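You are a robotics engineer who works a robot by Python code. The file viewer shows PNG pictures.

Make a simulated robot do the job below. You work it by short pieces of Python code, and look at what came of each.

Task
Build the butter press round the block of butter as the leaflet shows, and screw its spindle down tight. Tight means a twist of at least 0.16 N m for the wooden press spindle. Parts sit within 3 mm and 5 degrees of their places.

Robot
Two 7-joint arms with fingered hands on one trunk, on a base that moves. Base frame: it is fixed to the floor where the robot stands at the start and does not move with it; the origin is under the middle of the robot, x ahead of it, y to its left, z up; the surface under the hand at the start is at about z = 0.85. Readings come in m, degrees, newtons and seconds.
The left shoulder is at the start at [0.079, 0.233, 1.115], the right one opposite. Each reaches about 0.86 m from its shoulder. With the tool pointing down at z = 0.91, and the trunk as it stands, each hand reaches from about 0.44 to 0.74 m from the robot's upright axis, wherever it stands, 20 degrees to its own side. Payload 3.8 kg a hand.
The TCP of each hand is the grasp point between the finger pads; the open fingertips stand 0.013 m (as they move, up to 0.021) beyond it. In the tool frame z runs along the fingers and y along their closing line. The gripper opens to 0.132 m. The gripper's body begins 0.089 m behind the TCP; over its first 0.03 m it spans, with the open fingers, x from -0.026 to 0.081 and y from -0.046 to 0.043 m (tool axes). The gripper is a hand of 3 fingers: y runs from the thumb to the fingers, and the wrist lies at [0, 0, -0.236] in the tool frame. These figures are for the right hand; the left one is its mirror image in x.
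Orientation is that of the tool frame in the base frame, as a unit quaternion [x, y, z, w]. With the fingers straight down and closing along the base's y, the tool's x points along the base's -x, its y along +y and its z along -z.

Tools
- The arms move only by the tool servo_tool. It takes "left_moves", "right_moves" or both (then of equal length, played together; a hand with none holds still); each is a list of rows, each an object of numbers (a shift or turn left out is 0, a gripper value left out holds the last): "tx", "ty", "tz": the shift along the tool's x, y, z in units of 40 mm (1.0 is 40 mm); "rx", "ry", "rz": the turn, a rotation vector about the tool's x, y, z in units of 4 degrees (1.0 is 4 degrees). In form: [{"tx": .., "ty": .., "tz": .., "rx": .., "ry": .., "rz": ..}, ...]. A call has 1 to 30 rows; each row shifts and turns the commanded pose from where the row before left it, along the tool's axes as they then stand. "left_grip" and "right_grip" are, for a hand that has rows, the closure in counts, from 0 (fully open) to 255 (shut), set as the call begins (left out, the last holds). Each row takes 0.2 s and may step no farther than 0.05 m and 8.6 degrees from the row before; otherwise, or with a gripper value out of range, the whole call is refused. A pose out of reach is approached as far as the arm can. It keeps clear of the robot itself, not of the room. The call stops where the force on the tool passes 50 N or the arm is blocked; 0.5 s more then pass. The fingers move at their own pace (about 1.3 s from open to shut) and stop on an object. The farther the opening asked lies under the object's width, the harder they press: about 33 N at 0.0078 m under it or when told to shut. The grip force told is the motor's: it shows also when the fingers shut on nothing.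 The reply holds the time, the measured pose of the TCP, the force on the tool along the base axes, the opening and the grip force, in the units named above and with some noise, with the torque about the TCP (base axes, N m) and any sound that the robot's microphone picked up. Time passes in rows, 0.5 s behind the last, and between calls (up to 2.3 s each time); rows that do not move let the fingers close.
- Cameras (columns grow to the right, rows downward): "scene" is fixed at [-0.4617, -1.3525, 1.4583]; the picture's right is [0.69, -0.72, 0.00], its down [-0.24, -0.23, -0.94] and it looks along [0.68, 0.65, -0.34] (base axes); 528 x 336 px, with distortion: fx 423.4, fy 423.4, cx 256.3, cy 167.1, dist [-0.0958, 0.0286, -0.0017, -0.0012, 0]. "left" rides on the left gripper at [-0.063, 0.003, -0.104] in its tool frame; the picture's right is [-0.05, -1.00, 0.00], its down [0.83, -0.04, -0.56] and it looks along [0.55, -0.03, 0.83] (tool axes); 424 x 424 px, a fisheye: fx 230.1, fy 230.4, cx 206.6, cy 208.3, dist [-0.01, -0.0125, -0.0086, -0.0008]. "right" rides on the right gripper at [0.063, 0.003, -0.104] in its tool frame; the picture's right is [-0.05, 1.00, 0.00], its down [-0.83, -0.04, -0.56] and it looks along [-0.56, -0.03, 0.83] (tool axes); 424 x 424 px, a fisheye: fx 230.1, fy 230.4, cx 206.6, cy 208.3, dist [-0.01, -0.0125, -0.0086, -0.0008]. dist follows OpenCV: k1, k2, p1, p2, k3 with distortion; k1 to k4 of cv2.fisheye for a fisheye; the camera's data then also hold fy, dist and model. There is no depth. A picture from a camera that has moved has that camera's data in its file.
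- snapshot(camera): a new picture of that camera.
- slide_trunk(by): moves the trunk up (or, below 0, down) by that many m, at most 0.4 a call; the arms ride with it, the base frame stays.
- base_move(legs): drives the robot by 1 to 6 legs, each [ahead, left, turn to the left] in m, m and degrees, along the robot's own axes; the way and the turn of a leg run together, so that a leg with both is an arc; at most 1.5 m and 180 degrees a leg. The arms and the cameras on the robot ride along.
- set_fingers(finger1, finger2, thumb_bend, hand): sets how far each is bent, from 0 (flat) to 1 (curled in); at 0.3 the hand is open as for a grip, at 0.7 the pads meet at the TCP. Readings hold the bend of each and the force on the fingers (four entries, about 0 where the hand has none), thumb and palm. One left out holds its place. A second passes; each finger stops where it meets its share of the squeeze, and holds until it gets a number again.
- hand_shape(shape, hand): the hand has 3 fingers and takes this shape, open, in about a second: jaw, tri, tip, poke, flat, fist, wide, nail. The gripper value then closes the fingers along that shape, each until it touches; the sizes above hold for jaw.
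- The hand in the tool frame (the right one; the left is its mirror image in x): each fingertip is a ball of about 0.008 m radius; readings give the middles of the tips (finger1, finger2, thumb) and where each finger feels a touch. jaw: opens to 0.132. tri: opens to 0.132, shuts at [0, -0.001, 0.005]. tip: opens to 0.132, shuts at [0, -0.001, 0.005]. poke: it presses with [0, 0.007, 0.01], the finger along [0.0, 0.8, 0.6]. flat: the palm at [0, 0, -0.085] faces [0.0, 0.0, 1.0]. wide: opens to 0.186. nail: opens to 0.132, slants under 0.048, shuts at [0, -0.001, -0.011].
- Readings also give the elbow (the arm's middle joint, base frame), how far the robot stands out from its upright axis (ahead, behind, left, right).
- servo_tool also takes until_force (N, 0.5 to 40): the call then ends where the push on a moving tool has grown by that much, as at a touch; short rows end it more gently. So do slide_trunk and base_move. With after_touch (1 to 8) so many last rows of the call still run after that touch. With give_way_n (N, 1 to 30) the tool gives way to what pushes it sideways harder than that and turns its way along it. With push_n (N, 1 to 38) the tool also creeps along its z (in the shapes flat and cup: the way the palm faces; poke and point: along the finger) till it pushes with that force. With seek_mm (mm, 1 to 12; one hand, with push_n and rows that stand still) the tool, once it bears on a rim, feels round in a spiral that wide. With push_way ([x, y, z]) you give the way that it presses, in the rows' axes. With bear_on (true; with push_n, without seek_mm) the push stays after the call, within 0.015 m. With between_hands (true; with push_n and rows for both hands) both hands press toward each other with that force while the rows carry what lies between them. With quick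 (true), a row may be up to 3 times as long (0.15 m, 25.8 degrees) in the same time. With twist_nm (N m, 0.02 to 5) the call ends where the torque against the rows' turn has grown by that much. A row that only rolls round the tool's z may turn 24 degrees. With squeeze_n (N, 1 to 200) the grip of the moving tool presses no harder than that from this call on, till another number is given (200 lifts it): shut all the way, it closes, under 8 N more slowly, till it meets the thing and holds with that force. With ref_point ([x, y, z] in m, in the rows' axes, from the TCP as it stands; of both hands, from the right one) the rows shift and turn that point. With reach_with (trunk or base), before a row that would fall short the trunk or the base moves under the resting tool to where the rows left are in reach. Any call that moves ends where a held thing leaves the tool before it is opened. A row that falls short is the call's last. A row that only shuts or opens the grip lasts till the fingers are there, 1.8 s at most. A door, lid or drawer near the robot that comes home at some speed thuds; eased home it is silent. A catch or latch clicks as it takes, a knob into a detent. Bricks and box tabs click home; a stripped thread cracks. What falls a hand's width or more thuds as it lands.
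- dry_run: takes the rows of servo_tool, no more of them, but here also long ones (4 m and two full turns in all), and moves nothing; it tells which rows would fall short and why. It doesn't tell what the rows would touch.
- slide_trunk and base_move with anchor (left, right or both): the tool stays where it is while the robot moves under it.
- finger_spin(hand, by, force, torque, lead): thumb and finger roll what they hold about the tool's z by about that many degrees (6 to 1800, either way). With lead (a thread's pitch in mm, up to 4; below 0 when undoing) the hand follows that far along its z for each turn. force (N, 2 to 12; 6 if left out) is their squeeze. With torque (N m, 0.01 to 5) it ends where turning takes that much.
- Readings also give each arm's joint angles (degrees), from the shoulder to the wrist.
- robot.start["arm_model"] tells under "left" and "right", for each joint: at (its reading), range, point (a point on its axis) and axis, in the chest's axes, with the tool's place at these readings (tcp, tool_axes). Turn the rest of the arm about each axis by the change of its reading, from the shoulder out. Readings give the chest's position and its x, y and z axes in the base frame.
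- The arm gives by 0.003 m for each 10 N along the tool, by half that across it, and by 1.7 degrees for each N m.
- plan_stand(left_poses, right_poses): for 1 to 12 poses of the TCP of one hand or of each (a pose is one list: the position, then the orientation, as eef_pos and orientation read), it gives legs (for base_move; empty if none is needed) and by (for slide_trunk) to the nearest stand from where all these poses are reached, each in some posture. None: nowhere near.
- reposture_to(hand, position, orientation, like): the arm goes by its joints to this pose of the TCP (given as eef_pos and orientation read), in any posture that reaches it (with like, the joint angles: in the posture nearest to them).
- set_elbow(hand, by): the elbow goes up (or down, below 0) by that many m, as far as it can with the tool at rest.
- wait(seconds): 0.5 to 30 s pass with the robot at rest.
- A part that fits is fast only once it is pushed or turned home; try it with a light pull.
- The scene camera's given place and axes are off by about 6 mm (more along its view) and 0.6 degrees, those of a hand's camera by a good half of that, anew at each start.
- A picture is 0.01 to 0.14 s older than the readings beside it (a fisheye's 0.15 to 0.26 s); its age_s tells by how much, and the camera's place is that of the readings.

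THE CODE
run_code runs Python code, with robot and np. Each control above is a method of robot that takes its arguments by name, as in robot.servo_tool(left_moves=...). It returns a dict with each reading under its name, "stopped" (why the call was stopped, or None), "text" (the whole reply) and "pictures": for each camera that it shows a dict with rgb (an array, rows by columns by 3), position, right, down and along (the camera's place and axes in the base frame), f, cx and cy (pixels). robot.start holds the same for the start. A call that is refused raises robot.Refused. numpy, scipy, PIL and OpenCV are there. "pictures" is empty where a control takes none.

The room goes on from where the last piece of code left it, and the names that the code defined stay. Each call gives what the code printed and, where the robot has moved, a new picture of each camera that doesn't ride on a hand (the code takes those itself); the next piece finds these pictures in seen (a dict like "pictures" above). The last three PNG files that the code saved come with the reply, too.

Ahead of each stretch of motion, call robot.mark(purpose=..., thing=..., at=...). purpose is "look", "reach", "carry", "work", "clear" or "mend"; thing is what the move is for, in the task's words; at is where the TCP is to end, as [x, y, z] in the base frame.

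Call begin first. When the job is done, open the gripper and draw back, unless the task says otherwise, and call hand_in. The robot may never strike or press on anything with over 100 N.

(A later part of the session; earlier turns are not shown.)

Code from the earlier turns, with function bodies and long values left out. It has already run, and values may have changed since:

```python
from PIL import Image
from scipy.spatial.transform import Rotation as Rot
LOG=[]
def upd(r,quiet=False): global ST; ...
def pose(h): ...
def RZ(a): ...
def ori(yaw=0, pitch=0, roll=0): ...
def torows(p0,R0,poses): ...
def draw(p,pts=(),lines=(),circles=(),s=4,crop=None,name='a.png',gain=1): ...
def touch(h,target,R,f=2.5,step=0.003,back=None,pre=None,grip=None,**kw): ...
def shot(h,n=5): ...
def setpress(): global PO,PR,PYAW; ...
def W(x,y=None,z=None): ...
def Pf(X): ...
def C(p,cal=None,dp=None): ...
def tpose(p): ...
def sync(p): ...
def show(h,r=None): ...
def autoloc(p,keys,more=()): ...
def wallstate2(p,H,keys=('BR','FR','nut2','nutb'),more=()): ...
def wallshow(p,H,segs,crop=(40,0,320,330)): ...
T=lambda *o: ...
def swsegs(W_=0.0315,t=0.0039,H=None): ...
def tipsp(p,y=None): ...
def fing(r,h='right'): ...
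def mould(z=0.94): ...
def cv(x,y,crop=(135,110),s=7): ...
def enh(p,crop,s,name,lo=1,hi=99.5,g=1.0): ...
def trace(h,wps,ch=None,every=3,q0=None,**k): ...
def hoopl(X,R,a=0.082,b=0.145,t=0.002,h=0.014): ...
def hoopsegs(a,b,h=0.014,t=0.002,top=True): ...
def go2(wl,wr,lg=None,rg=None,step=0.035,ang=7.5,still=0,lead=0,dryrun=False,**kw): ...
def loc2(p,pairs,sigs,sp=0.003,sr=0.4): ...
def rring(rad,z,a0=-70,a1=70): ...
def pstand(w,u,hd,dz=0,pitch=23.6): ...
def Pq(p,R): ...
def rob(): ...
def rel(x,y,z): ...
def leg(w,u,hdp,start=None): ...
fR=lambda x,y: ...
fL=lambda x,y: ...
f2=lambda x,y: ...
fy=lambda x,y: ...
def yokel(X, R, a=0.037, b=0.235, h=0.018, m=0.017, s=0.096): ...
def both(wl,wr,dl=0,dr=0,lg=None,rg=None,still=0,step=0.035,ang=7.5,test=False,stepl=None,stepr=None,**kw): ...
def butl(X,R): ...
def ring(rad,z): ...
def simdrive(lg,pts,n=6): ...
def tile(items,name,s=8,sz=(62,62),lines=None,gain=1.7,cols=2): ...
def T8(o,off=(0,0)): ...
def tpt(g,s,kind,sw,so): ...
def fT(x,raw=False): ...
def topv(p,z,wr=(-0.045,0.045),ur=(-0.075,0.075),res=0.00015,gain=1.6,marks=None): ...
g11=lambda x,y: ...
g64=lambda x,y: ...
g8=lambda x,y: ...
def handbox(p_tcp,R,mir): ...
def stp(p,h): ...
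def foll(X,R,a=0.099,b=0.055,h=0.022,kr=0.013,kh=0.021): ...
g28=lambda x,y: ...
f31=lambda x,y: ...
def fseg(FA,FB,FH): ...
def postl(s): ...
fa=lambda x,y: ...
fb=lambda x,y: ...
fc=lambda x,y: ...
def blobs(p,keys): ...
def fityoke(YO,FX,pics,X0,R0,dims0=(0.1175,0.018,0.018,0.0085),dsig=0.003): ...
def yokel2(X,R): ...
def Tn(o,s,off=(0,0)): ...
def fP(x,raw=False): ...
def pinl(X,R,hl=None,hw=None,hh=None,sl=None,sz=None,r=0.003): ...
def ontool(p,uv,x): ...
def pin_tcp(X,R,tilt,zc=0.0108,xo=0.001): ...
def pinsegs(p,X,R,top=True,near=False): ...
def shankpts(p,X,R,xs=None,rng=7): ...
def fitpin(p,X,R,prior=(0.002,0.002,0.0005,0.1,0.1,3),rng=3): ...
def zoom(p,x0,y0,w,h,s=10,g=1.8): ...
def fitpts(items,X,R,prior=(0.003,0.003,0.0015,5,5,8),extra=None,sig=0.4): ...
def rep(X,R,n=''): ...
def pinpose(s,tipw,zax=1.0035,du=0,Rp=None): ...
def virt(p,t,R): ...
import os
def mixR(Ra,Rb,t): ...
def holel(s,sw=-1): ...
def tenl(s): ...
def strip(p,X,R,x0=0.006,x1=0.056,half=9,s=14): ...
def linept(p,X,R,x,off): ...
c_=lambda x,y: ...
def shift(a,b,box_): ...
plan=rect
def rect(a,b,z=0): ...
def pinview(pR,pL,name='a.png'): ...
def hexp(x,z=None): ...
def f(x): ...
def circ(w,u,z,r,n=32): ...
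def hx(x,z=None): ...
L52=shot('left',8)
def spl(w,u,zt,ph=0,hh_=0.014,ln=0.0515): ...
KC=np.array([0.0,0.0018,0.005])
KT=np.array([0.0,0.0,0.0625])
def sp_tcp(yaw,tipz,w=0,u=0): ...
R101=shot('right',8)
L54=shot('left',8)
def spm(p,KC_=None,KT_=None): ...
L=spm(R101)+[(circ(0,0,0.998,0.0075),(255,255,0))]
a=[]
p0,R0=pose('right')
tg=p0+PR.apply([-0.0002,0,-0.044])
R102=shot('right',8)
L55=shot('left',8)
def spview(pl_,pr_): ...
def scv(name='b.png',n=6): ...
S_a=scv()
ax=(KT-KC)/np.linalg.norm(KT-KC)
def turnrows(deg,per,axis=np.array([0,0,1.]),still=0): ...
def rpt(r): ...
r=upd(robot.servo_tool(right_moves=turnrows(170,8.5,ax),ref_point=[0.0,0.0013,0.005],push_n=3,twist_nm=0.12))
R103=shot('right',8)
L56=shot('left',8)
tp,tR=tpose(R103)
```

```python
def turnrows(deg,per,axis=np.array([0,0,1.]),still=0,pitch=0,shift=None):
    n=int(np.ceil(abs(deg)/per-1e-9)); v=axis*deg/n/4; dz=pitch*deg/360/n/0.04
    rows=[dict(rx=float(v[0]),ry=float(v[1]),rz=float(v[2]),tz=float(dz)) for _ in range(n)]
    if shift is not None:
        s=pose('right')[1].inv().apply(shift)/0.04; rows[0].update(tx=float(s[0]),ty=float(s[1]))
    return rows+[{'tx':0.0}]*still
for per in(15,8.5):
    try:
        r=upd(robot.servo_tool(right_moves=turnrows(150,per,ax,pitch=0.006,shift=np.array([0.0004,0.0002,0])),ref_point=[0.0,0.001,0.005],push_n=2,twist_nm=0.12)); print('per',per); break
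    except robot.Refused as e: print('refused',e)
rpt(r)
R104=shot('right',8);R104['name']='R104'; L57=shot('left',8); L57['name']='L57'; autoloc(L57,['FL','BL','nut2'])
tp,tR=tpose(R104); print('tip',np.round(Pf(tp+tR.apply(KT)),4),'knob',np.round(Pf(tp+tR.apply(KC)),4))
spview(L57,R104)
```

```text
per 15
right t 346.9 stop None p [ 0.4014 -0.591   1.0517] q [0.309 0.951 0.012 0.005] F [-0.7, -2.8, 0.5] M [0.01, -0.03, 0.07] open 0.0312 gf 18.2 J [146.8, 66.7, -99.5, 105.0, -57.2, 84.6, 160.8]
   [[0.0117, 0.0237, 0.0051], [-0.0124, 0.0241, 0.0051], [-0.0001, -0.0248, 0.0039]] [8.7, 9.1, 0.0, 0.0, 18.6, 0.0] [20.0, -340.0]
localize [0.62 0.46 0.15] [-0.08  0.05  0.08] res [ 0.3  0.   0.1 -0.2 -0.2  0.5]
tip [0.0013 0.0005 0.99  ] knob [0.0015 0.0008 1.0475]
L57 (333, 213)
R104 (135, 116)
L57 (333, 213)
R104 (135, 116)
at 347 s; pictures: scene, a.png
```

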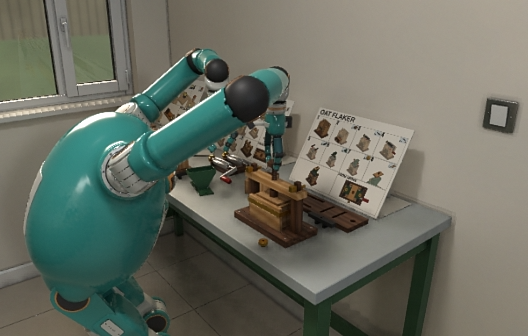

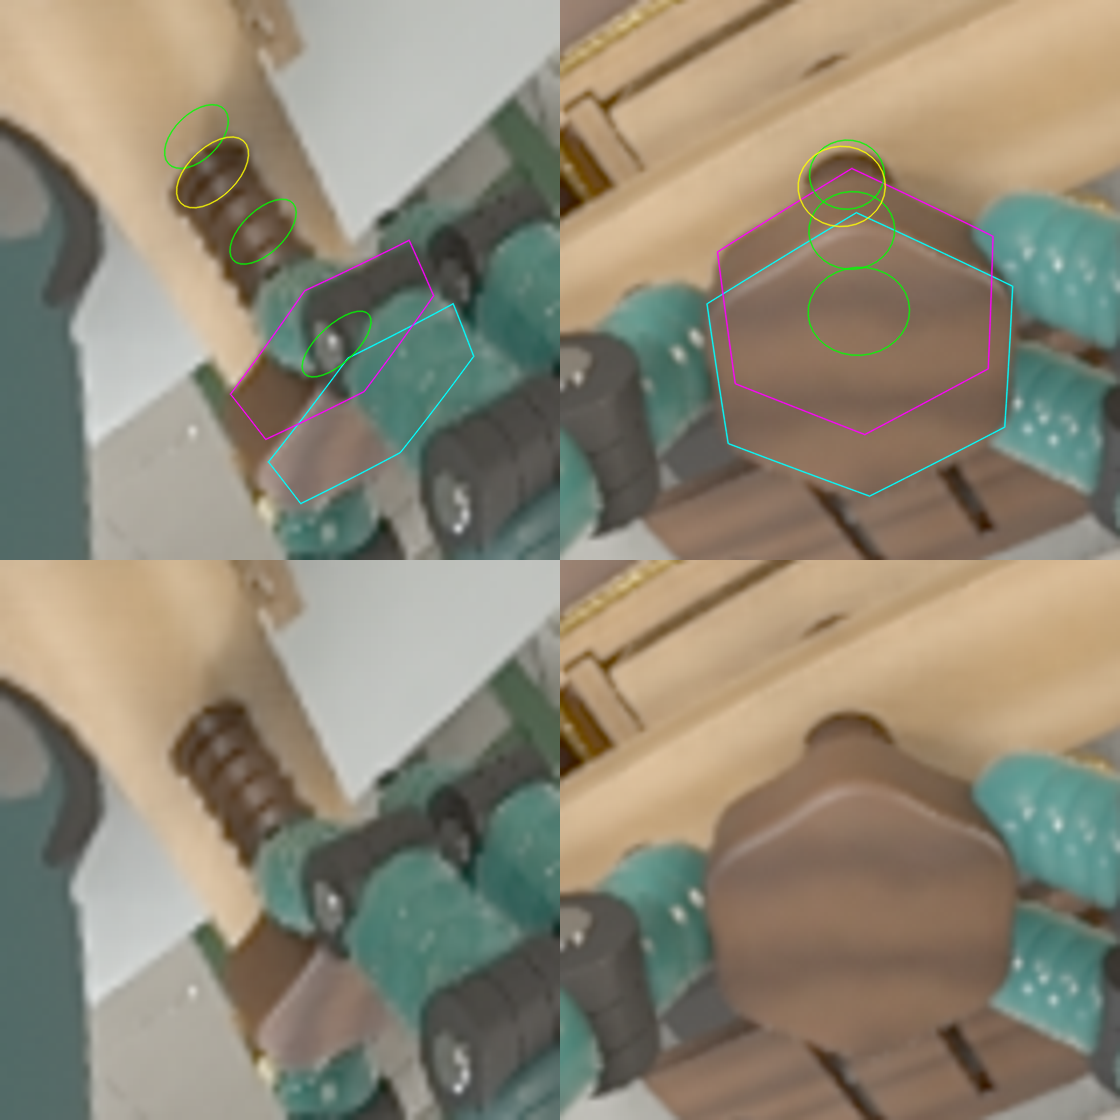

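```python
def yawof(R): 
    y=(PR.inv()*R).apply([0,1,0]); return np.degrees(np.arctan2(y[1],y[0]))-90
def rollrows(p1,deg,Rfinal=None,per=23,lead=1):
    # roll about the tool z by deg while blending the small remaining shift and tilt
    p0,R0=pose('right'); n=int(np.ceil(abs(deg)/per)); Re=R0*RZ(deg); dv=(Rfinal*Re.inv()).as_rotvec() if Rfinal is not None else np.zeros(3)
    P=[(p0,R0)]*lead+[(p0+(p1-p0)*k/n,Rot.from_rotvec(dv*k/n)*R0*RZ(deg*k/n)) for k in range(1,n+1)]
    return torows(p0,R0,P)
print(np.round(RZ(10).as_rotvec(degrees=True),2))
AX=np.array([0.0003,0.0003])
def unwind(deg=300,still=2):
    p0,R0=pose('right'); y=yawof(R0)+deg
    rows=rollrows(W(AX[0],AX[1],p0[2]),-deg,PR*ori(y),lead=0)
    rows=[{'tx':0.0}]*2+rows+[{'tx':0.0}]*still
    r=upd(robot.servo_tool(right_moves=rows,right_grip=158)); rpt(r); return r
sync(R104); print(yawof(pose('right')[1]))
r=unwind()
R105=shot('right',8);R105['name']='R105'; L58=shot('left',8); L58['name']='L58'; autoloc(L58,['FL','BL','nut2']); autoloc(R105,['FL','nut2','nutb'])
tp,tR=tpose(R105); print('tcp',np.round(Pf(tp),4),yawof(tR))
KC0,KT0=KC.copy(),KT.copy(); KC=np.array([0,0,0.005]); KT=np.array([0,0,0.0625])
spview(L58,R105)
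```

```text
[ 0.  0. 10.]
-28.069370792114867
right t 351.4 stop None p [ 0.4024 -0.5904  1.05  ] q [ 0.7413  0.6712  0.001  -0.001 ] F [-0.6, -0.3, 0.0] M [0.0, -0.01, 0.02] open 0.0495 gf 0.0 J [122.8, 63.4, -66.0, 104.2, -68.8, 102.7, -130.4]
   [[0.0123, 0.0328, 0.0051], [-0.0124, 0.0337, 0.005], [-0.0005, -0.0342, 0.0043]] [0.0, 0.1, 0.0, 0.0, 0.0, 0.0] [320.0, -40.0]
localize [0.34 0.39 0.35] [-0.08 -0.    0.08] res [ 0.2 -0.1  0.1 -0.  -0.3  0.4]
localize [-0.01 -0.12  0.03] [ 0.02 -0.03  0.03] res [ 0.  -0.2 -0.2  0.2  0.1 -0. ]
tcp [-0.0009  0.0004  1.0493] -87.95368307744434
L58 (334, 213)
R105 (136, 116)
L58 (334, 213)
R105 (136, 116)
at 351 s; pictures: scene, a.png
```

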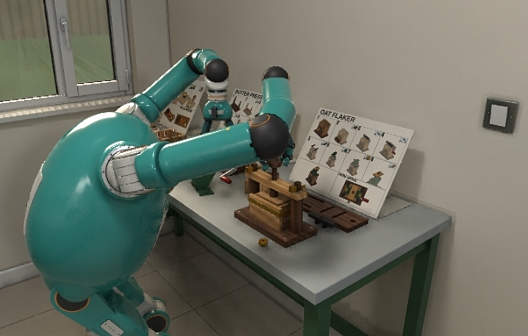

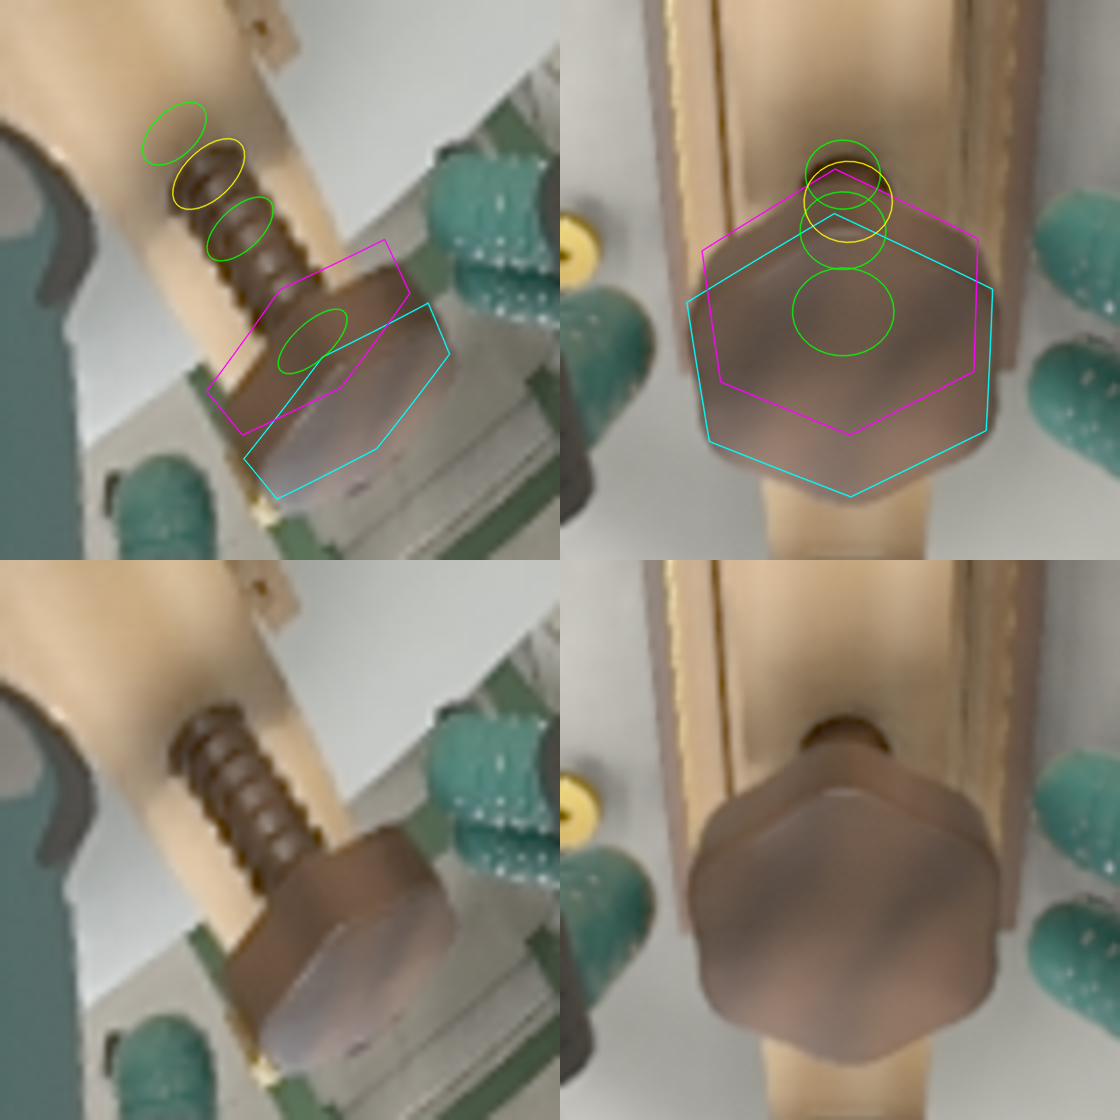

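```python
def stroke(deg=300,per=20,tw=0.14,sq=16,dz0=0.0,shift=None,still=1):
    pre=[{'tz':dz0/0.04},{'tx':0.0},{'tx':0.0}]
    if shift is not None:
        s=pose('right')[1].inv().apply(shift)/0.04; pre[0].update(tx=float(s[0]),ty=float(s[1]))
    r=upd(robot.servo_tool(right_moves=pre+turnrows(deg,per,pitch=0.006,still=still),right_grip=255,squeeze_n=sq,twist_nm=tw)); rpt(r); return r
def look(tag):
    a=shot('right',6); b=shot('left',6); a['name']='R'+tag; b['name']='L'+tag; autoloc(b,['FL','BL','nut2'])
    tp,tR=tpose(a); print('tcp',np.round(Pf(tp),4),'yaw %.1f'%yawof(tR)); return a,b
sync(R105)
r=stroke(shift=PR.apply([0.0003,0,0]))
Ra,La=look('s2'); spview(La,Ra)
```

```text
right t 356.3 stop None p [ 0.4013 -0.591   1.046 ] q [0.3099 0.9508 0.003  0.    ] F [-0.7, -3.1, -0.6] M [-0.01, -0.02, 0.03] open 0.0313 gf 15.8 J [150.2, 65.0, -105.1, 104.8, -55.7, 82.3, 159.7]
   [[0.0124, 0.0222, 0.0052], [-0.012, 0.0237, 0.0051], [0.0, -0.0246, 0.0035]] [7.6, 7.3, 0.1, 0.0, 16.9, 0.1] [20.0, -340.0]
localize [0.61 0.48 0.23] [-0.09  0.05  0.09] res [ 0.3 -0.   0.  -0.2 -0.2  0.5]
tcp [ 0.     -0.0005  1.0451] yaw -28.1
Ls2 (333, 213)
Rs2 (136, 116)
Ls2 (333, 213)
Rs2 (136, 116)
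at 356 s; pictures: scene, a.png
```

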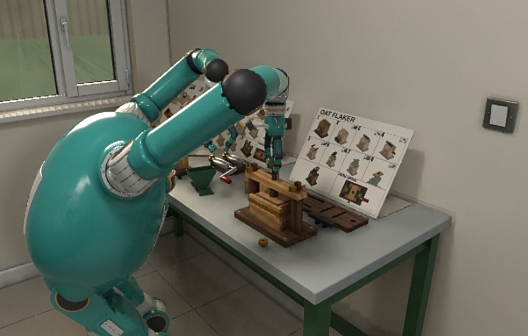

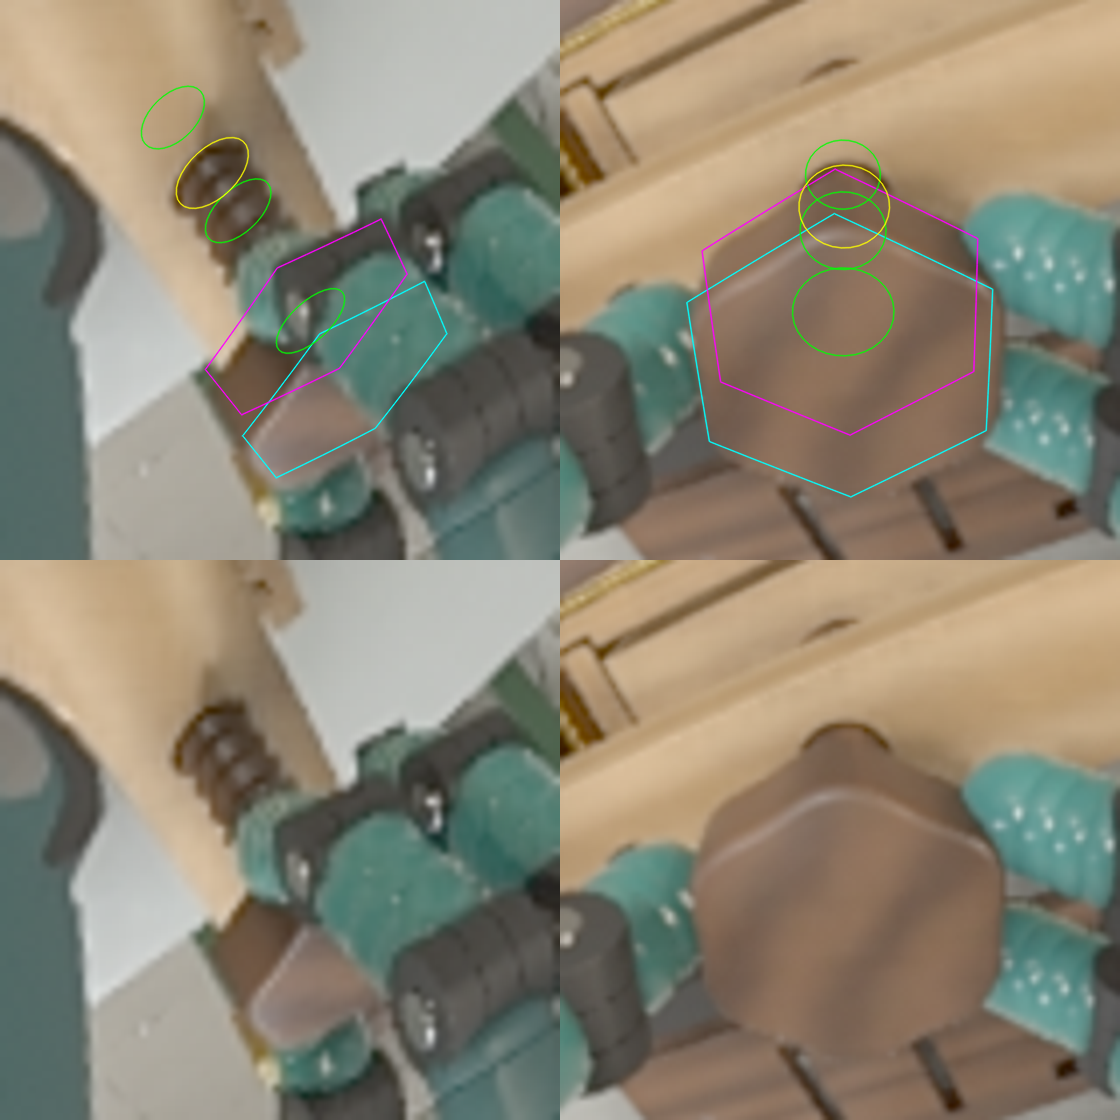

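```python
def unwind(deg=300,still=0):
    rows=[{'tx':0.0}]*2+turnrows(-deg,23.5)+[{'tx':0.0}]*still
    r=upd(robot.servo_tool(right_moves=rows,right_grip=158)); rpt(r); return r
for k in range(2):
    r=unwind()
    F=np.array(r['right_ft_force'])
    if r['stopped'] or np.linalg.norm(F)>3 or np.linalg.norm(Pf(pose('right')[0])[:2])>0.0035: print('check'); break
    r=stroke()
    if r['stopped'] or np.linalg.norm(r['right_ft_force'])>7: print('check'); break
Ra,La=look('s4'); spview(La,Ra); S_b=scv()
```

```text
right t 360.6 stop None p [ 0.3999 -0.5874  1.0463] q [0.7412 0.6712 0.002  0.    ] F [0.3, -0.1, 0.0] M [0.03, -0.01, 0.03] open 0.0492 gf 0.0 J [122.6, 63.3, -66.2, 104.9, -69.1, 102.2, -130.0]
   [[0.012, 0.0327, 0.0049], [-0.0122, 0.0326, 0.005], [0.0006, -0.0336, 0.0035]] [0.1, 0.1, 0.0, 0.0, 0.0, 0.0] [320.0, -40.0]
check
localize [0.65 0.63 0.23] [-0.12  0.06  0.09] res [ 0.4  0.  -0.1 -0.2 -0.2  0.5]
tcp [-0.0015  0.0026  1.0469] yaw -87.7
Ls4 (333, 213)
Rs4 (136, 116)
Ls4 (333, 213)
Rs4 (136, 116)
at 361 s; pictures: scene, a.png, b.png
```

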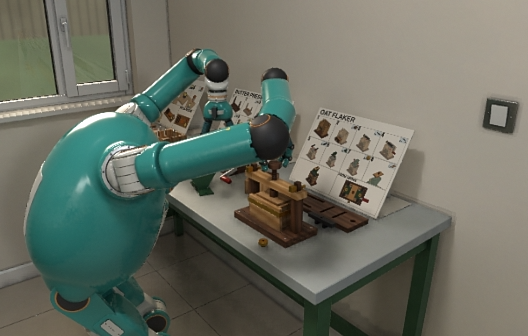

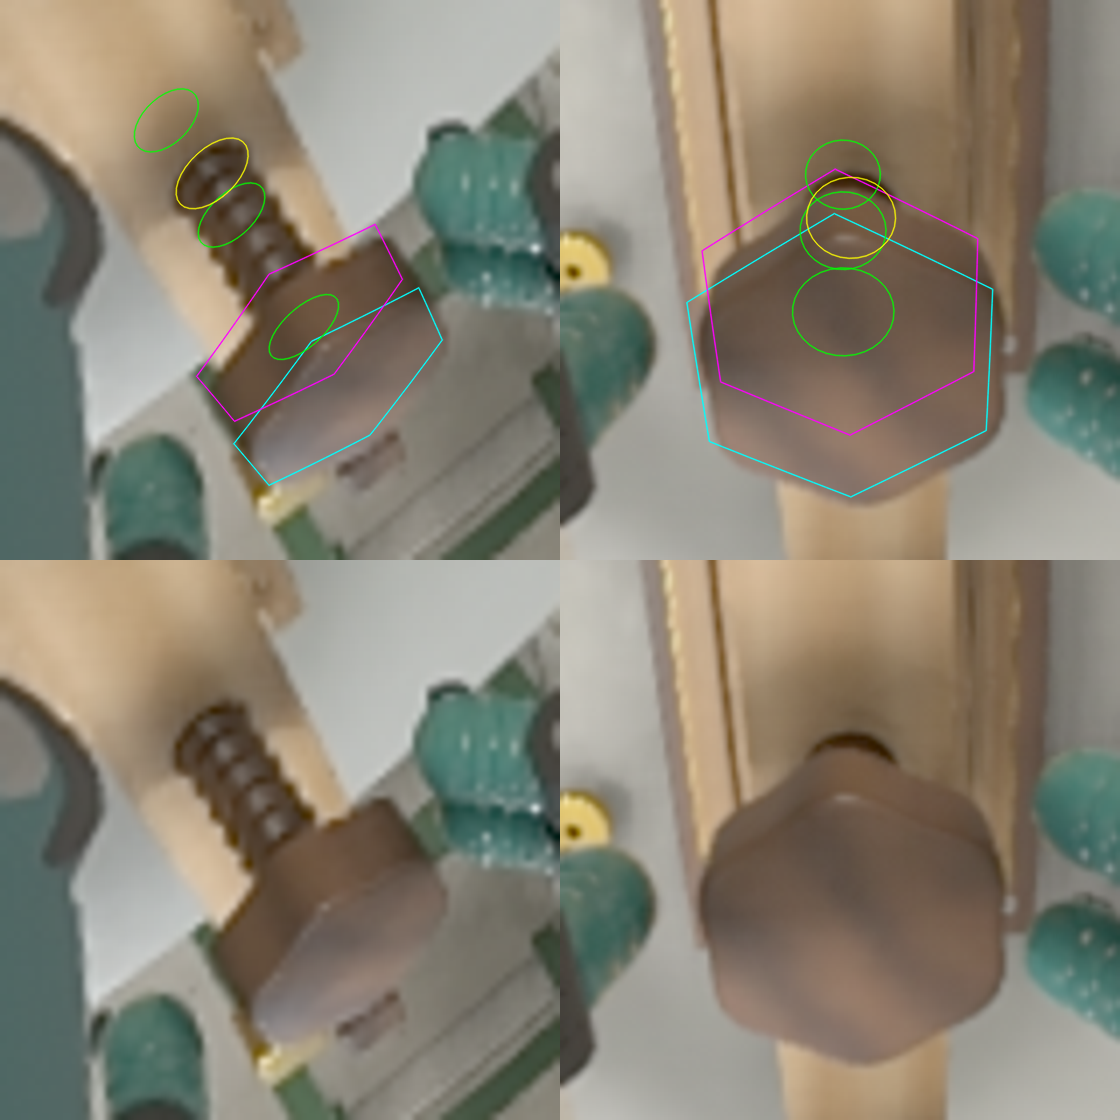

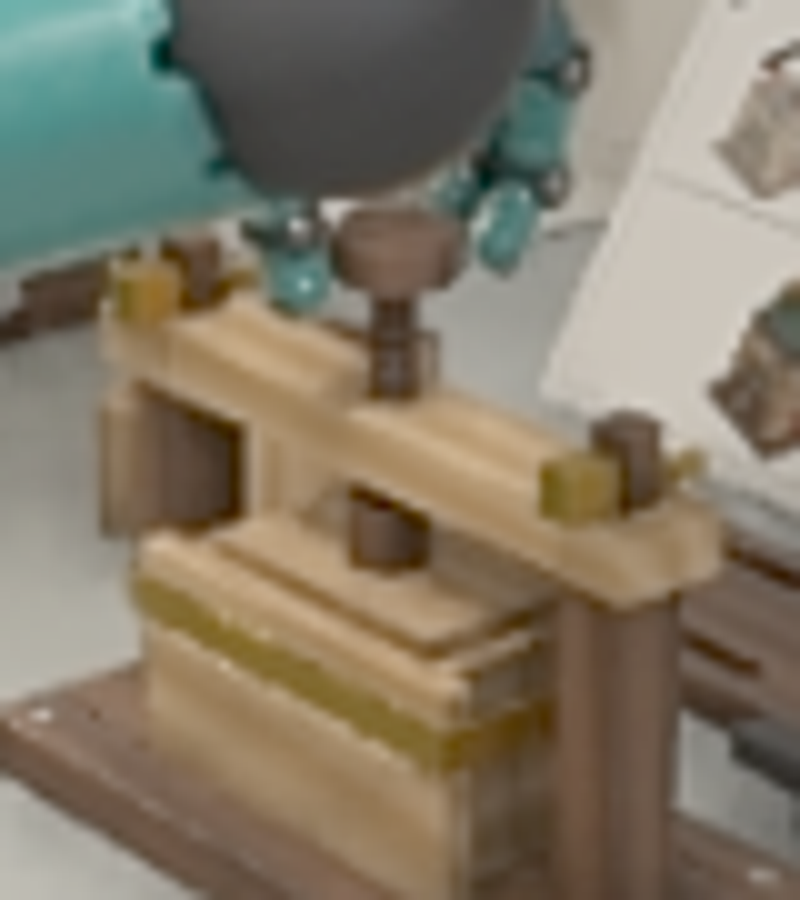

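```python
r=stroke(shift=PR.apply([0.0006,-0.0015,0]),dz0=0.0004)
if not r['stopped'] and np.linalg.norm(r['right_ft_force'])<7:
    r=unwind()
    print(np.round(Pf(pose('right')[0]),4))
    if not r['stopped'] and np.linalg.norm(r['right_ft_force'])<3 and np.linalg.norm(Pf(pose('right')[0])[:2])<0.0045:
        r=stroke()
Ra,La=look('s4'); spview(La,Ra); S_b=scv()
```

```text
right t 364.6 stop None p [ 0.4016 -0.5919  1.0416] q [0.309  0.9511 0.001  0.    ] F [0.5, -2.2, 0.0] M [0.08, -0.09, 0.05] open 0.0314 gf 16.2 J [149.9, 65.3, -104.8, 105.4, -56.2, 82.1, 160.1]
   [[0.0124, 0.0238, 0.0065], [-0.0128, 0.0227, 0.0044], [0.0001, -0.025, 0.0041]] [8.2, 7.3, 0.0, 0.0, 15.5, 0.1] [20.0, -340.0]
right t 368.9 stop None p [ 0.4019 -0.5919  1.0412] q [ 0.7403  0.6723  0.002  -0.002 ] F [-0.5, -0.3, 0.5] M [0.05, -0.02, 0.01] open 0.0492 gf 0.1 J [122.5, 63.8, -66.4, 105.0, -69.4, 101.9, -130.6]
   [[0.0125, 0.0335, 0.0059], [-0.0119, 0.0333, 0.0051], [0.0004, -0.0343, 0.0043]] [0.0, 0.1, 0.0, 0.1, 0.0, 0.0] [320.0, -40.0]
[ 0.0001 -0.0013  1.0412]
right t 374.2 stop None p [ 0.4019 -0.5913  1.0363] q [0.3081 0.9513 0.003  0.    ] F [0.7, 0.0, -0.3] M [0.02, -0.01, 0.03] open 0.0323 gf 11.3 J [149.8, 65.0, -105.8, 105.5, -56.2, 81.1, 159.7]
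   [[0.0116, 0.0241, 0.0061], [-0.0123, 0.0226, 0.0051], [0.0, -0.0259, 0.0042]] [6.4, 4.4, 0.1, 0.1, 10.2, 0.1] [20.0, -340.0]
localize [0.55 0.53 0.25] [-0.1   0.04  0.07] res [ 0.3  0.   0.  -0.1 -0.2  0.4]
tcp [ 0.0012 -0.0011  1.0358] yaw -27.9
Ls4 (333, 213)
Rs4 (136, 116)
Ls4 (333, 213)
Rs4 (136, 116)
at 374 s; pictures: scene, a.png, b.png
```

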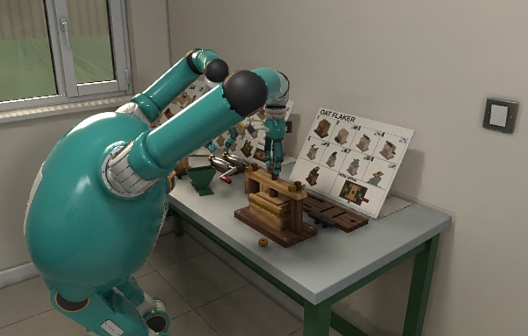

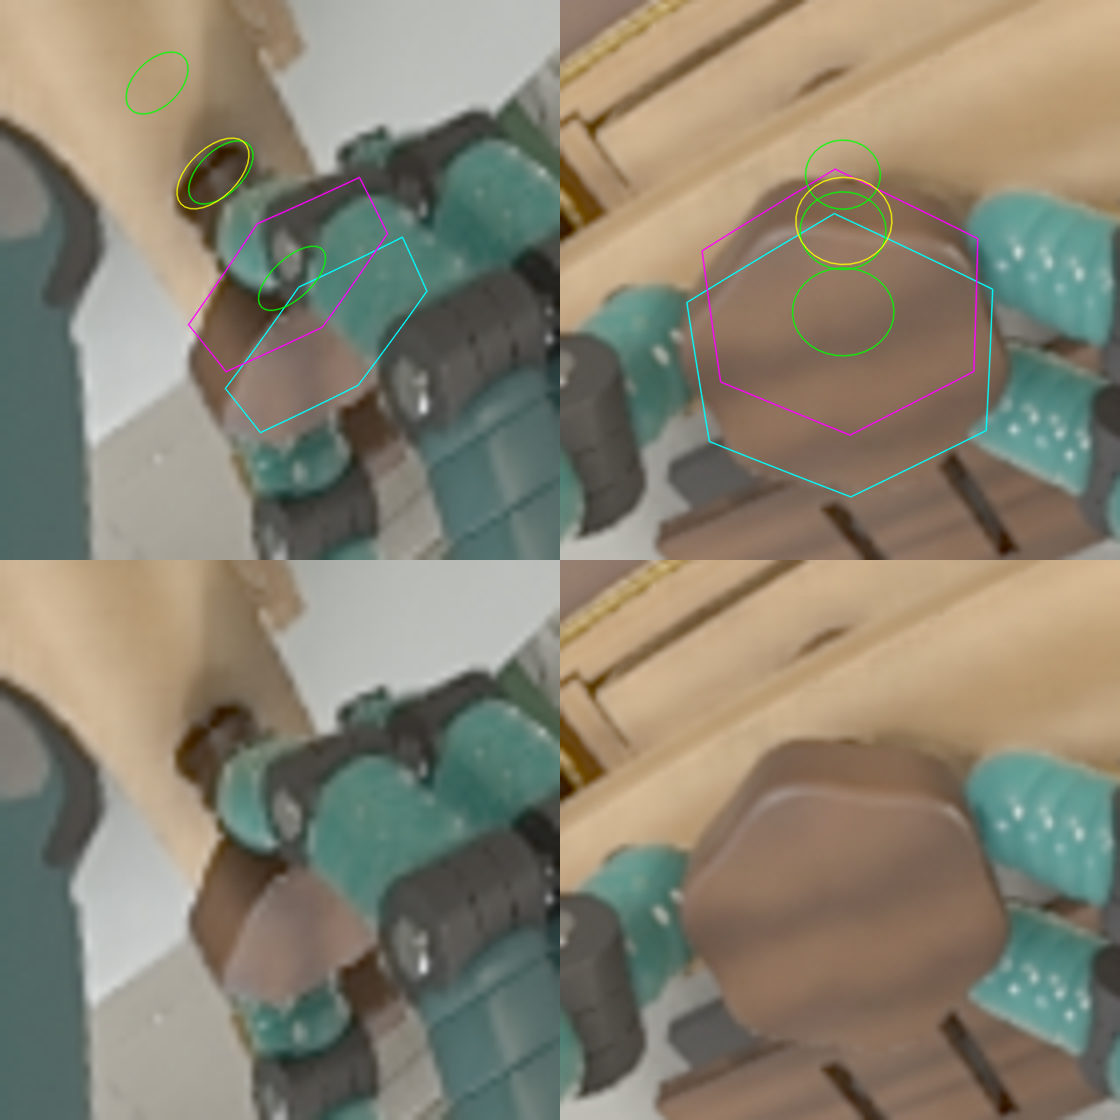

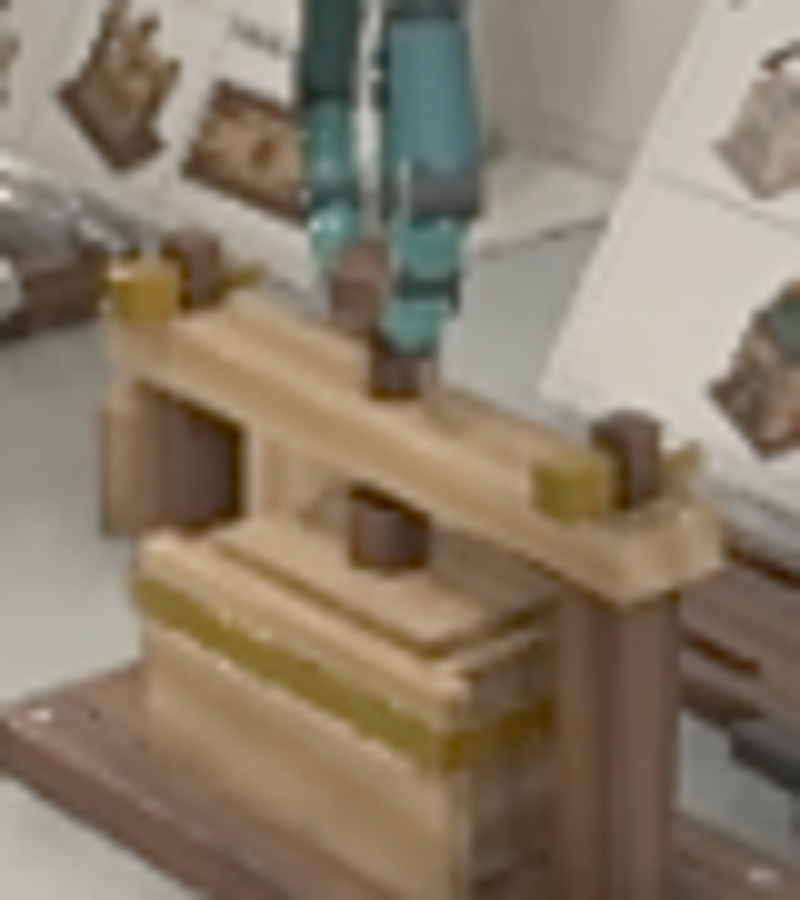

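```python
Lh=pinl(W(-0.0165,0.097,0.998),PR)+pinl(W(-0.0165,-0.097,0.998),PR)
tile([(p,W(0,s*0.097,1.005)) for s in(1,-1) for p in(L52,L58,La)],'a.png',s=8,sz=(64,64),lines=[],cols=3)
def scrop(ps,box_=(235,155,315,210),s=10): return zoom(ps,box_[0],box_[1],box_[2]-box_[0],box_[3]-box_[1],s)
Image.fromarray(np.hstack([scrop(S_a),scrop(S_b)])).save('b.png')
draw(C(Ra),s=2,name='c.png',gain=1.6)
for l in LOG[-3:]: print(l['text'][:1500]); print('--')
```

```text
L52 (301, 159)
L58 (302, 159)
Ls4 (301, 159)
L52 (349, 238)
L58 (350, 239)
Ls4 (350, 239)
time_s: 364.6
left_eef_pos: [0.3731, -0.3868, 1.0601]
left_orientation: [-0.268, 0.963, 0.0, 0.0]
left_ft_force: [0.2, 1.2, 0.0]
left_moment: [0.01, 0.01, 0.03]
left_opening: 0.0255
left_grasp_force: 0.0
left_shape: jaw
left_bend: [0.62, 0.62, 0.62]
left_finger forces: [0.1, 0.0, 0.0, 0.0, 0.1, 0.0]
left_fingertips: [[-0.0116, 0.0216, 0.0049], [0.0111, 0.0209, 0.0044], [0.0003, -0.0211, 0.0041]]
left_joint angles: [143.5, 55.4, -78.8, 118.5, -55.0, 87.4, 63.4]
left_elbow: [0.5112, -0.1201, 1.2932]
right_eef_pos: [0.4016, -0.5919, 1.0416]
right_orientation: [0.309, 0.951, 0.001, 0.0]
right_ft_force: [0.5, -2.2, 0.0]
right_moment: [0.08, -0.09, 0.05]
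right_opening: 0.0314
right_grasp_force: 16.2
right_shape: tip
right_bend: [0.6, 0.61, 0.6]
right_finger forces: [8.2, 7.3, 0.0, 0.0, 15.5, 0.1]
right_fingertips: [[0.0124, 0.0238, 0.0065], [-0.0128, 0.0227, 0.0044], [0.0001, -0.025, 0.0041]]
right_touch: [[0.0096, 0.0186, 0.006], [-0.0087, 0.018, 0.006], [0.001, -0.0191, 0.0036]]
right_joint angles: [149.9, 65.3, -104.8, 105.4, -56.2, 82.1, 160.1]
right_elbow: [0.141, -0.7374, 1.299]
right joints allow a turn about the tool's z of: [20.0, -340.0]
trunk travel left (down, up): [-0.398, 0.084]
robot x, y, heading: [0.0619, -0.2603, -28.0]
stands out: [0.506, 0.28, 0.39, 0.456]
chest position: [0.0923, -0.2771, 1.098]
chest axes: [[0.8027, -0.4323, -0.4108], [0.4742, 0.8804, 0.0002], [0.3616, -0.195, 0.9117]]
--
time_s: 368.9
left_eef_pos: [0.373, -0.3865, 1.0602]
left_orientation: [-0.268, 0.963, 0.0, 0.0]
left_ft_force: [-0.9, -0.1, 0.8]
left_moment: [-0.01, 0.02, -0.04]
left_opening: 0.0255
left_grasp_force: 0.0
left_shape: jaw
left_bend: [0.62, 0.62, 0.62]
left_finger forces: [0.0, 0.0, 0.0, 0.0, 0.0, 0.0]
left_fingertips: [[-0.0116, 0.0216, 0.0049], [0.0111, 0.0209, 0.0044], [0.0003, -0.0211, 0.0041]]
left_joint angles: [144.0, 55.5, -78.6, 118.3, -54.8, 87.7, 63.4]
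left_elbow: [0.5091, -0.1175, 1.288]
right_eef_pos: [0.4019, -0.5919, 1.0412]
right_orientation: [0.74, 0.672, 0.002, -0.002]
right_ft_force: [-0.5, -0.3, 0.5]
right_moment: [0.05, -0.02, 0.01]
right_opening: 0.0492
right_grasp_force: 0.1
right_shape: tip
right_bend: [0.55, 0.55, 0.55]
right_finger forces: [0.0, 0.1, 0.0, 0.1, 0.0, 0.0]
right_fingertips: [[0.0125, 0.0335, 0.0059], [-0.0119, 0.0333, 0.0051], [0.0004, -0.0343, 0.0043]]
right_joint angles: [122.5, 63.8, -66.4, 105.0, -69.4, 101.9, -130.6]
right_elbow: [0.1755, -0.7743, 1.2055]
right joints allow a turn about the tool's z of: [320.0, -40.0]
trunk travel left (down, up): [-0.398, 0.084]
robot x, y, heading: [0.0619, -0.2603, -28.0]
stands out: [0.527, 0.28, 0.391, 0.463]
chest position: [0.0929, -0.2757, 1.0944]
chest axes: [[0.8011, -0.4316, -0.4146], [0.4743, 0.8804, 0.0], [0.3651, -0.1966, 0.91]]
--
time_s: 374.2
left_eef_pos: [0.3729, -0.3866, 1.06]
left_orientation: [-0.268, 0.963, 0.0, 0.0]
left_ft_force: [0.5, -0.4, 0.1]
left_moment: [-0.01, 0.0, 0.01]
left_opening: 0.0255
left_grasp_force: 0.0
left_shape: jaw
left_bend: [0.62, 0.62, 0.62]
left_finger forces: [0.0, 0.0, 0.0, 0.0, 0.0, 0.1]
left_fingertips: [[-0.0116, 0.0216, 0.0049], [0.0111, 0.0209, 0.0044], [0.0003, -0.0211, 0.0041]]
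left_joint angles: [143.4, 55.4, -78.8, 118.5, -55.1, 87.3, 63.4]
left_elbow: [0.5092, -0.1207, 1.2932]
right_eef_pos: [0.4019, -0.5913, 1.0363]
right_orientation: [0.308, 0.951, 0.003, 0.0]
right_ft_force: [0.7, 0.0, -0.3]
right_moment: [0.02, -0.01, 0.03]
right_opening: 0.0323
right_grasp_force: 11.3
right_shape: tip
right_bend: [0.6, 0.61, 0.6]
right_finger forces: [6.4, 4.4, 0.1, 0.1, 10.2, 0.1]
right_fingertips: [[0.0116, 0.0241, 0.0061], [-0.0123, 0.0226, 0.0051], [0.0, -0.0259, 0.0042]]
right_touch: [[0.0098, 0.018, 0.0052], [-0.0081, 0.0182, 0.0051], [0.0003, -0.0186, 0.0038]]
right_joint angles: [149.8, 65.0, -105.8, 105.5, -56.2, 81.1, 159.7]
right_elbow: [0.1394, -0.7372, 1.3016]
right joints allow a turn about the tool's z of: [20.0, -340.0]
trunk travel left (down, up): [-0.398, 0.084]
robot x, y, heading: [0.0619, -0.2603, -28.0]
stands out: [0.507, 0.28, 0.39, 0.455]
chest position: [0.0913, -0.2761, 1.0984]
chest axes: [[0.8033, -0.4327, -0.4093], [0.4742, 0.8804, 0.0001], [0.3603, -0.1942, 0.9124]]
--
at 374 s; pictures: a.png, b.png, c.png
```

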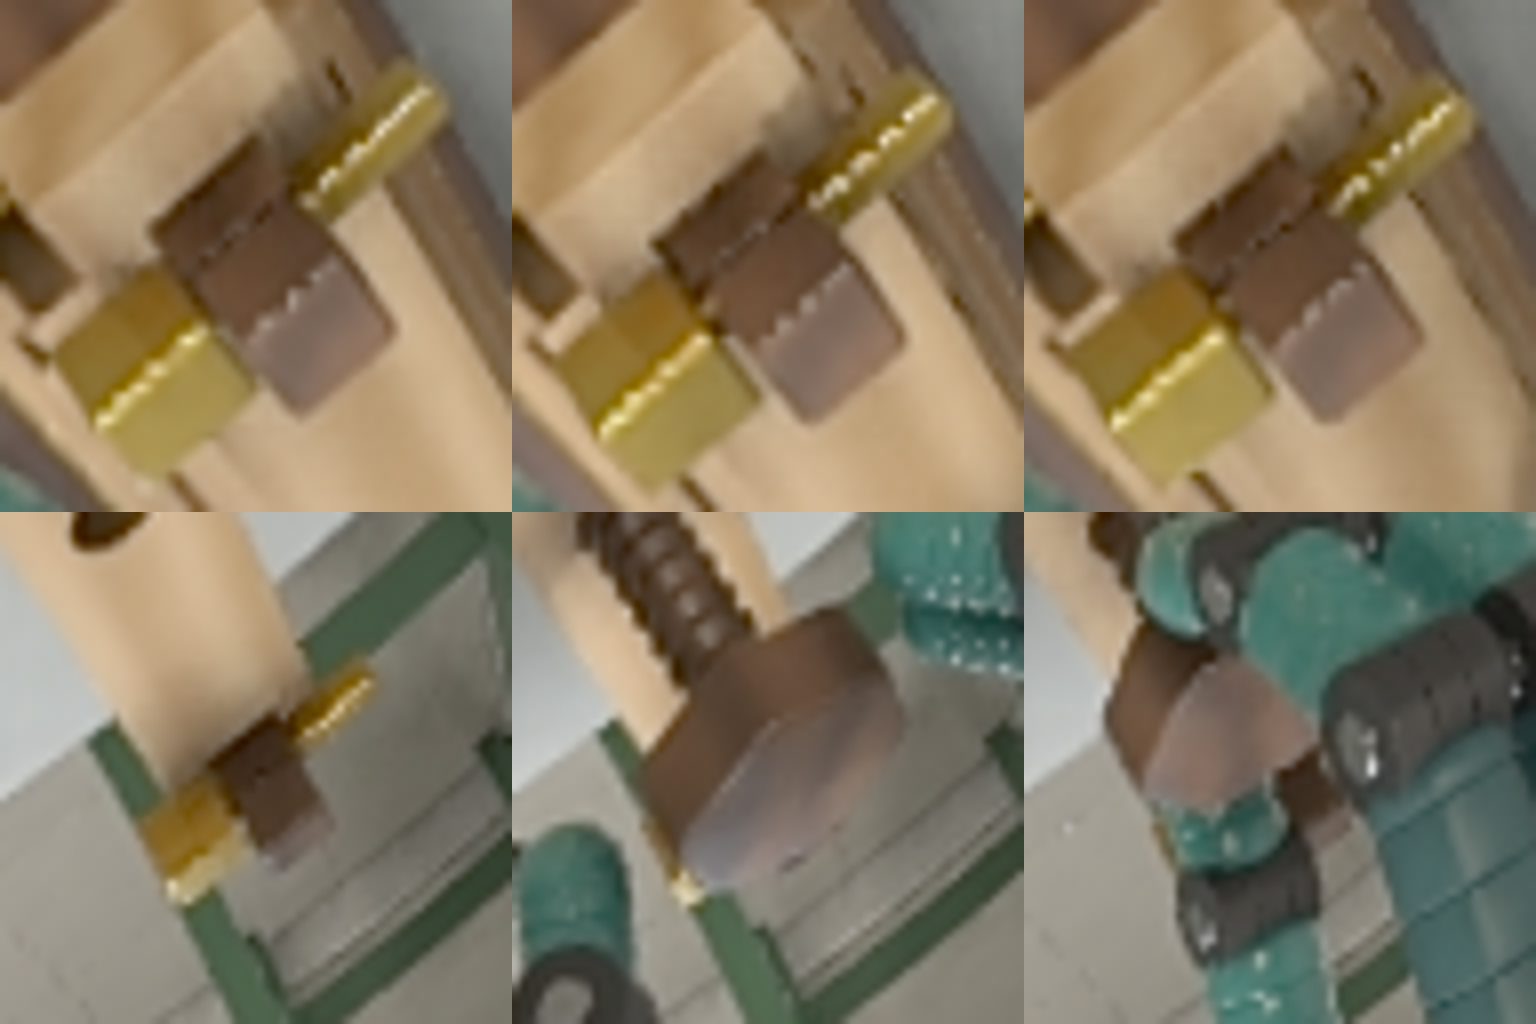

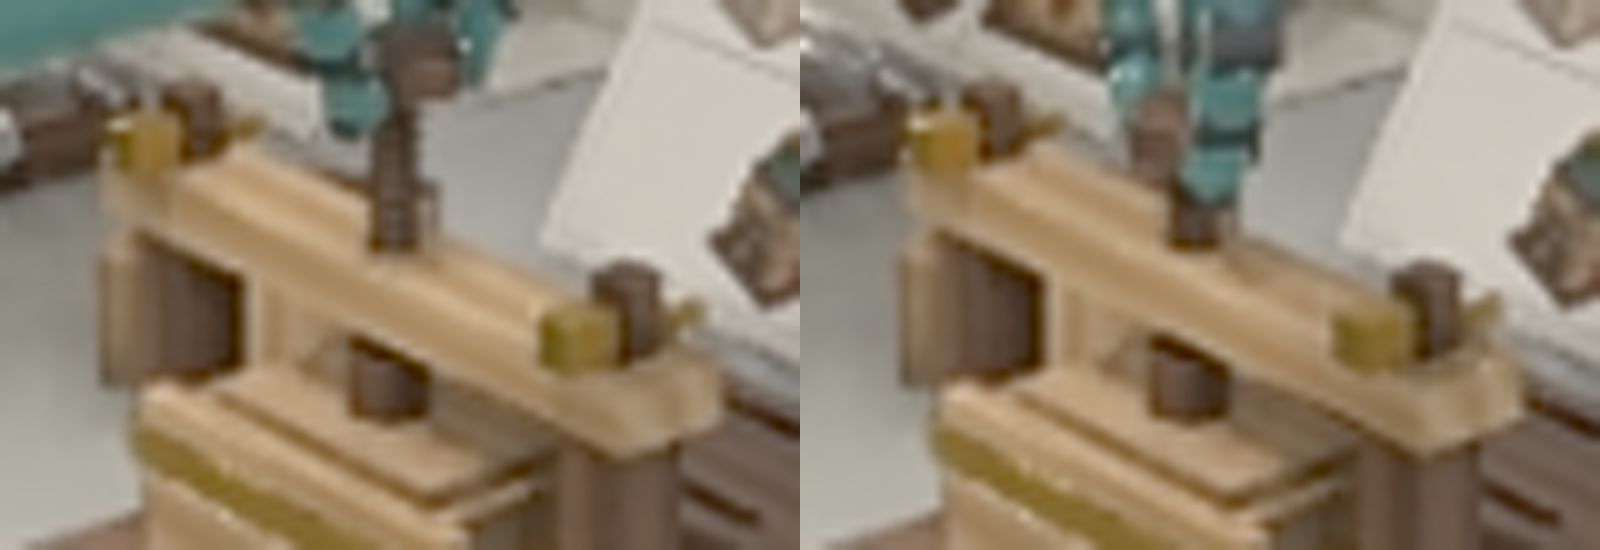

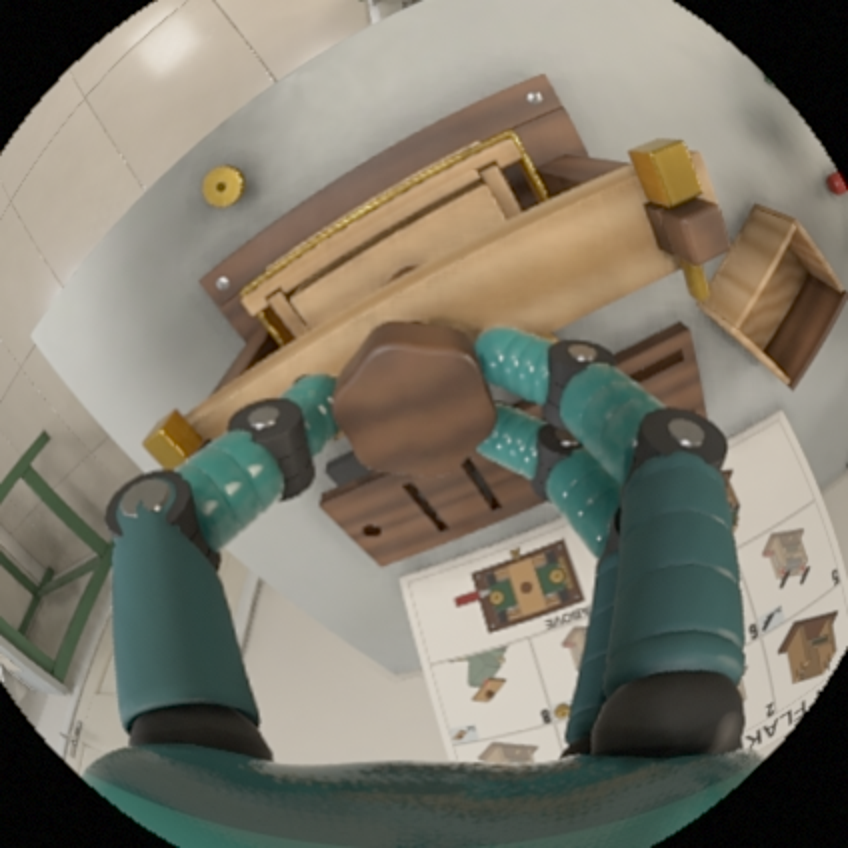

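```python
r=unwind(325,still=3)
Ra,La=look('s5'); autoloc(Ra,['FL','nut2','nutb']); print(np.round(Pf(tpose(Ra)[0]),4))
draw(C(Ra),s=2,name='c.png',gain=1.6)
def pins2(items,name='a.png'):
    ims=[]
    for p,s,z in items:
        ims.append(plan(p,z,-0.035,0.04,s*0.097-0.018,s*0.097+0.018,s=8,lines=(s*0.0905,s*0.097,s*0.1035)))
    Image.fromarray(np.hstack(ims)).save(name)
pins2([(R101,1,1.0024),(Ra,1,1.0024),(R101,1,1.0135),(Ra,1,1.0135)],'a.png')
pins2([(R101,-1,1.0024),(Ra,-1,1.0024),(R101,-1,1.0135),(Ra,-1,1.0135)],'b.png')
```

```text
right t 378.9 stop None p [ 0.4021 -0.5901  1.0368] q [0.5769 0.8168 0.002  0.001 ] F [-0.8, 0.0, 0.8] M [-0.01, -0.03, -0.03] open 0.0499 gf 0.1 J [120.0, 63.2, -64.6, 105.5, -70.8, 102.3, -155.1]
   [[0.0116, 0.0338, 0.0045], [-0.0124, 0.0329, 0.0053], [0.0007, -0.034, 0.0041]] [0.0, 0.0, 0.0, 0.1, 0.0, 0.0] [350.0, -20.0]
localize [0.64 0.57 0.21] [-0.1   0.05  0.08] res [ 0.3  0.1  0.1 -0.2 -0.3  0.4]
tcp [ 0.0001 -0.0014  1.036 ] yaw -62.6
localize [-0.21 -0.05 -0.19] [ 0.02 -0.03 -0.03] res [ 0.  -0.1 -0.1 -0.  -0.   0.1]
[-0.0002 -0.0013  1.0361]
at 379 s; pictures: scene, c.png, a.png, b.png
```

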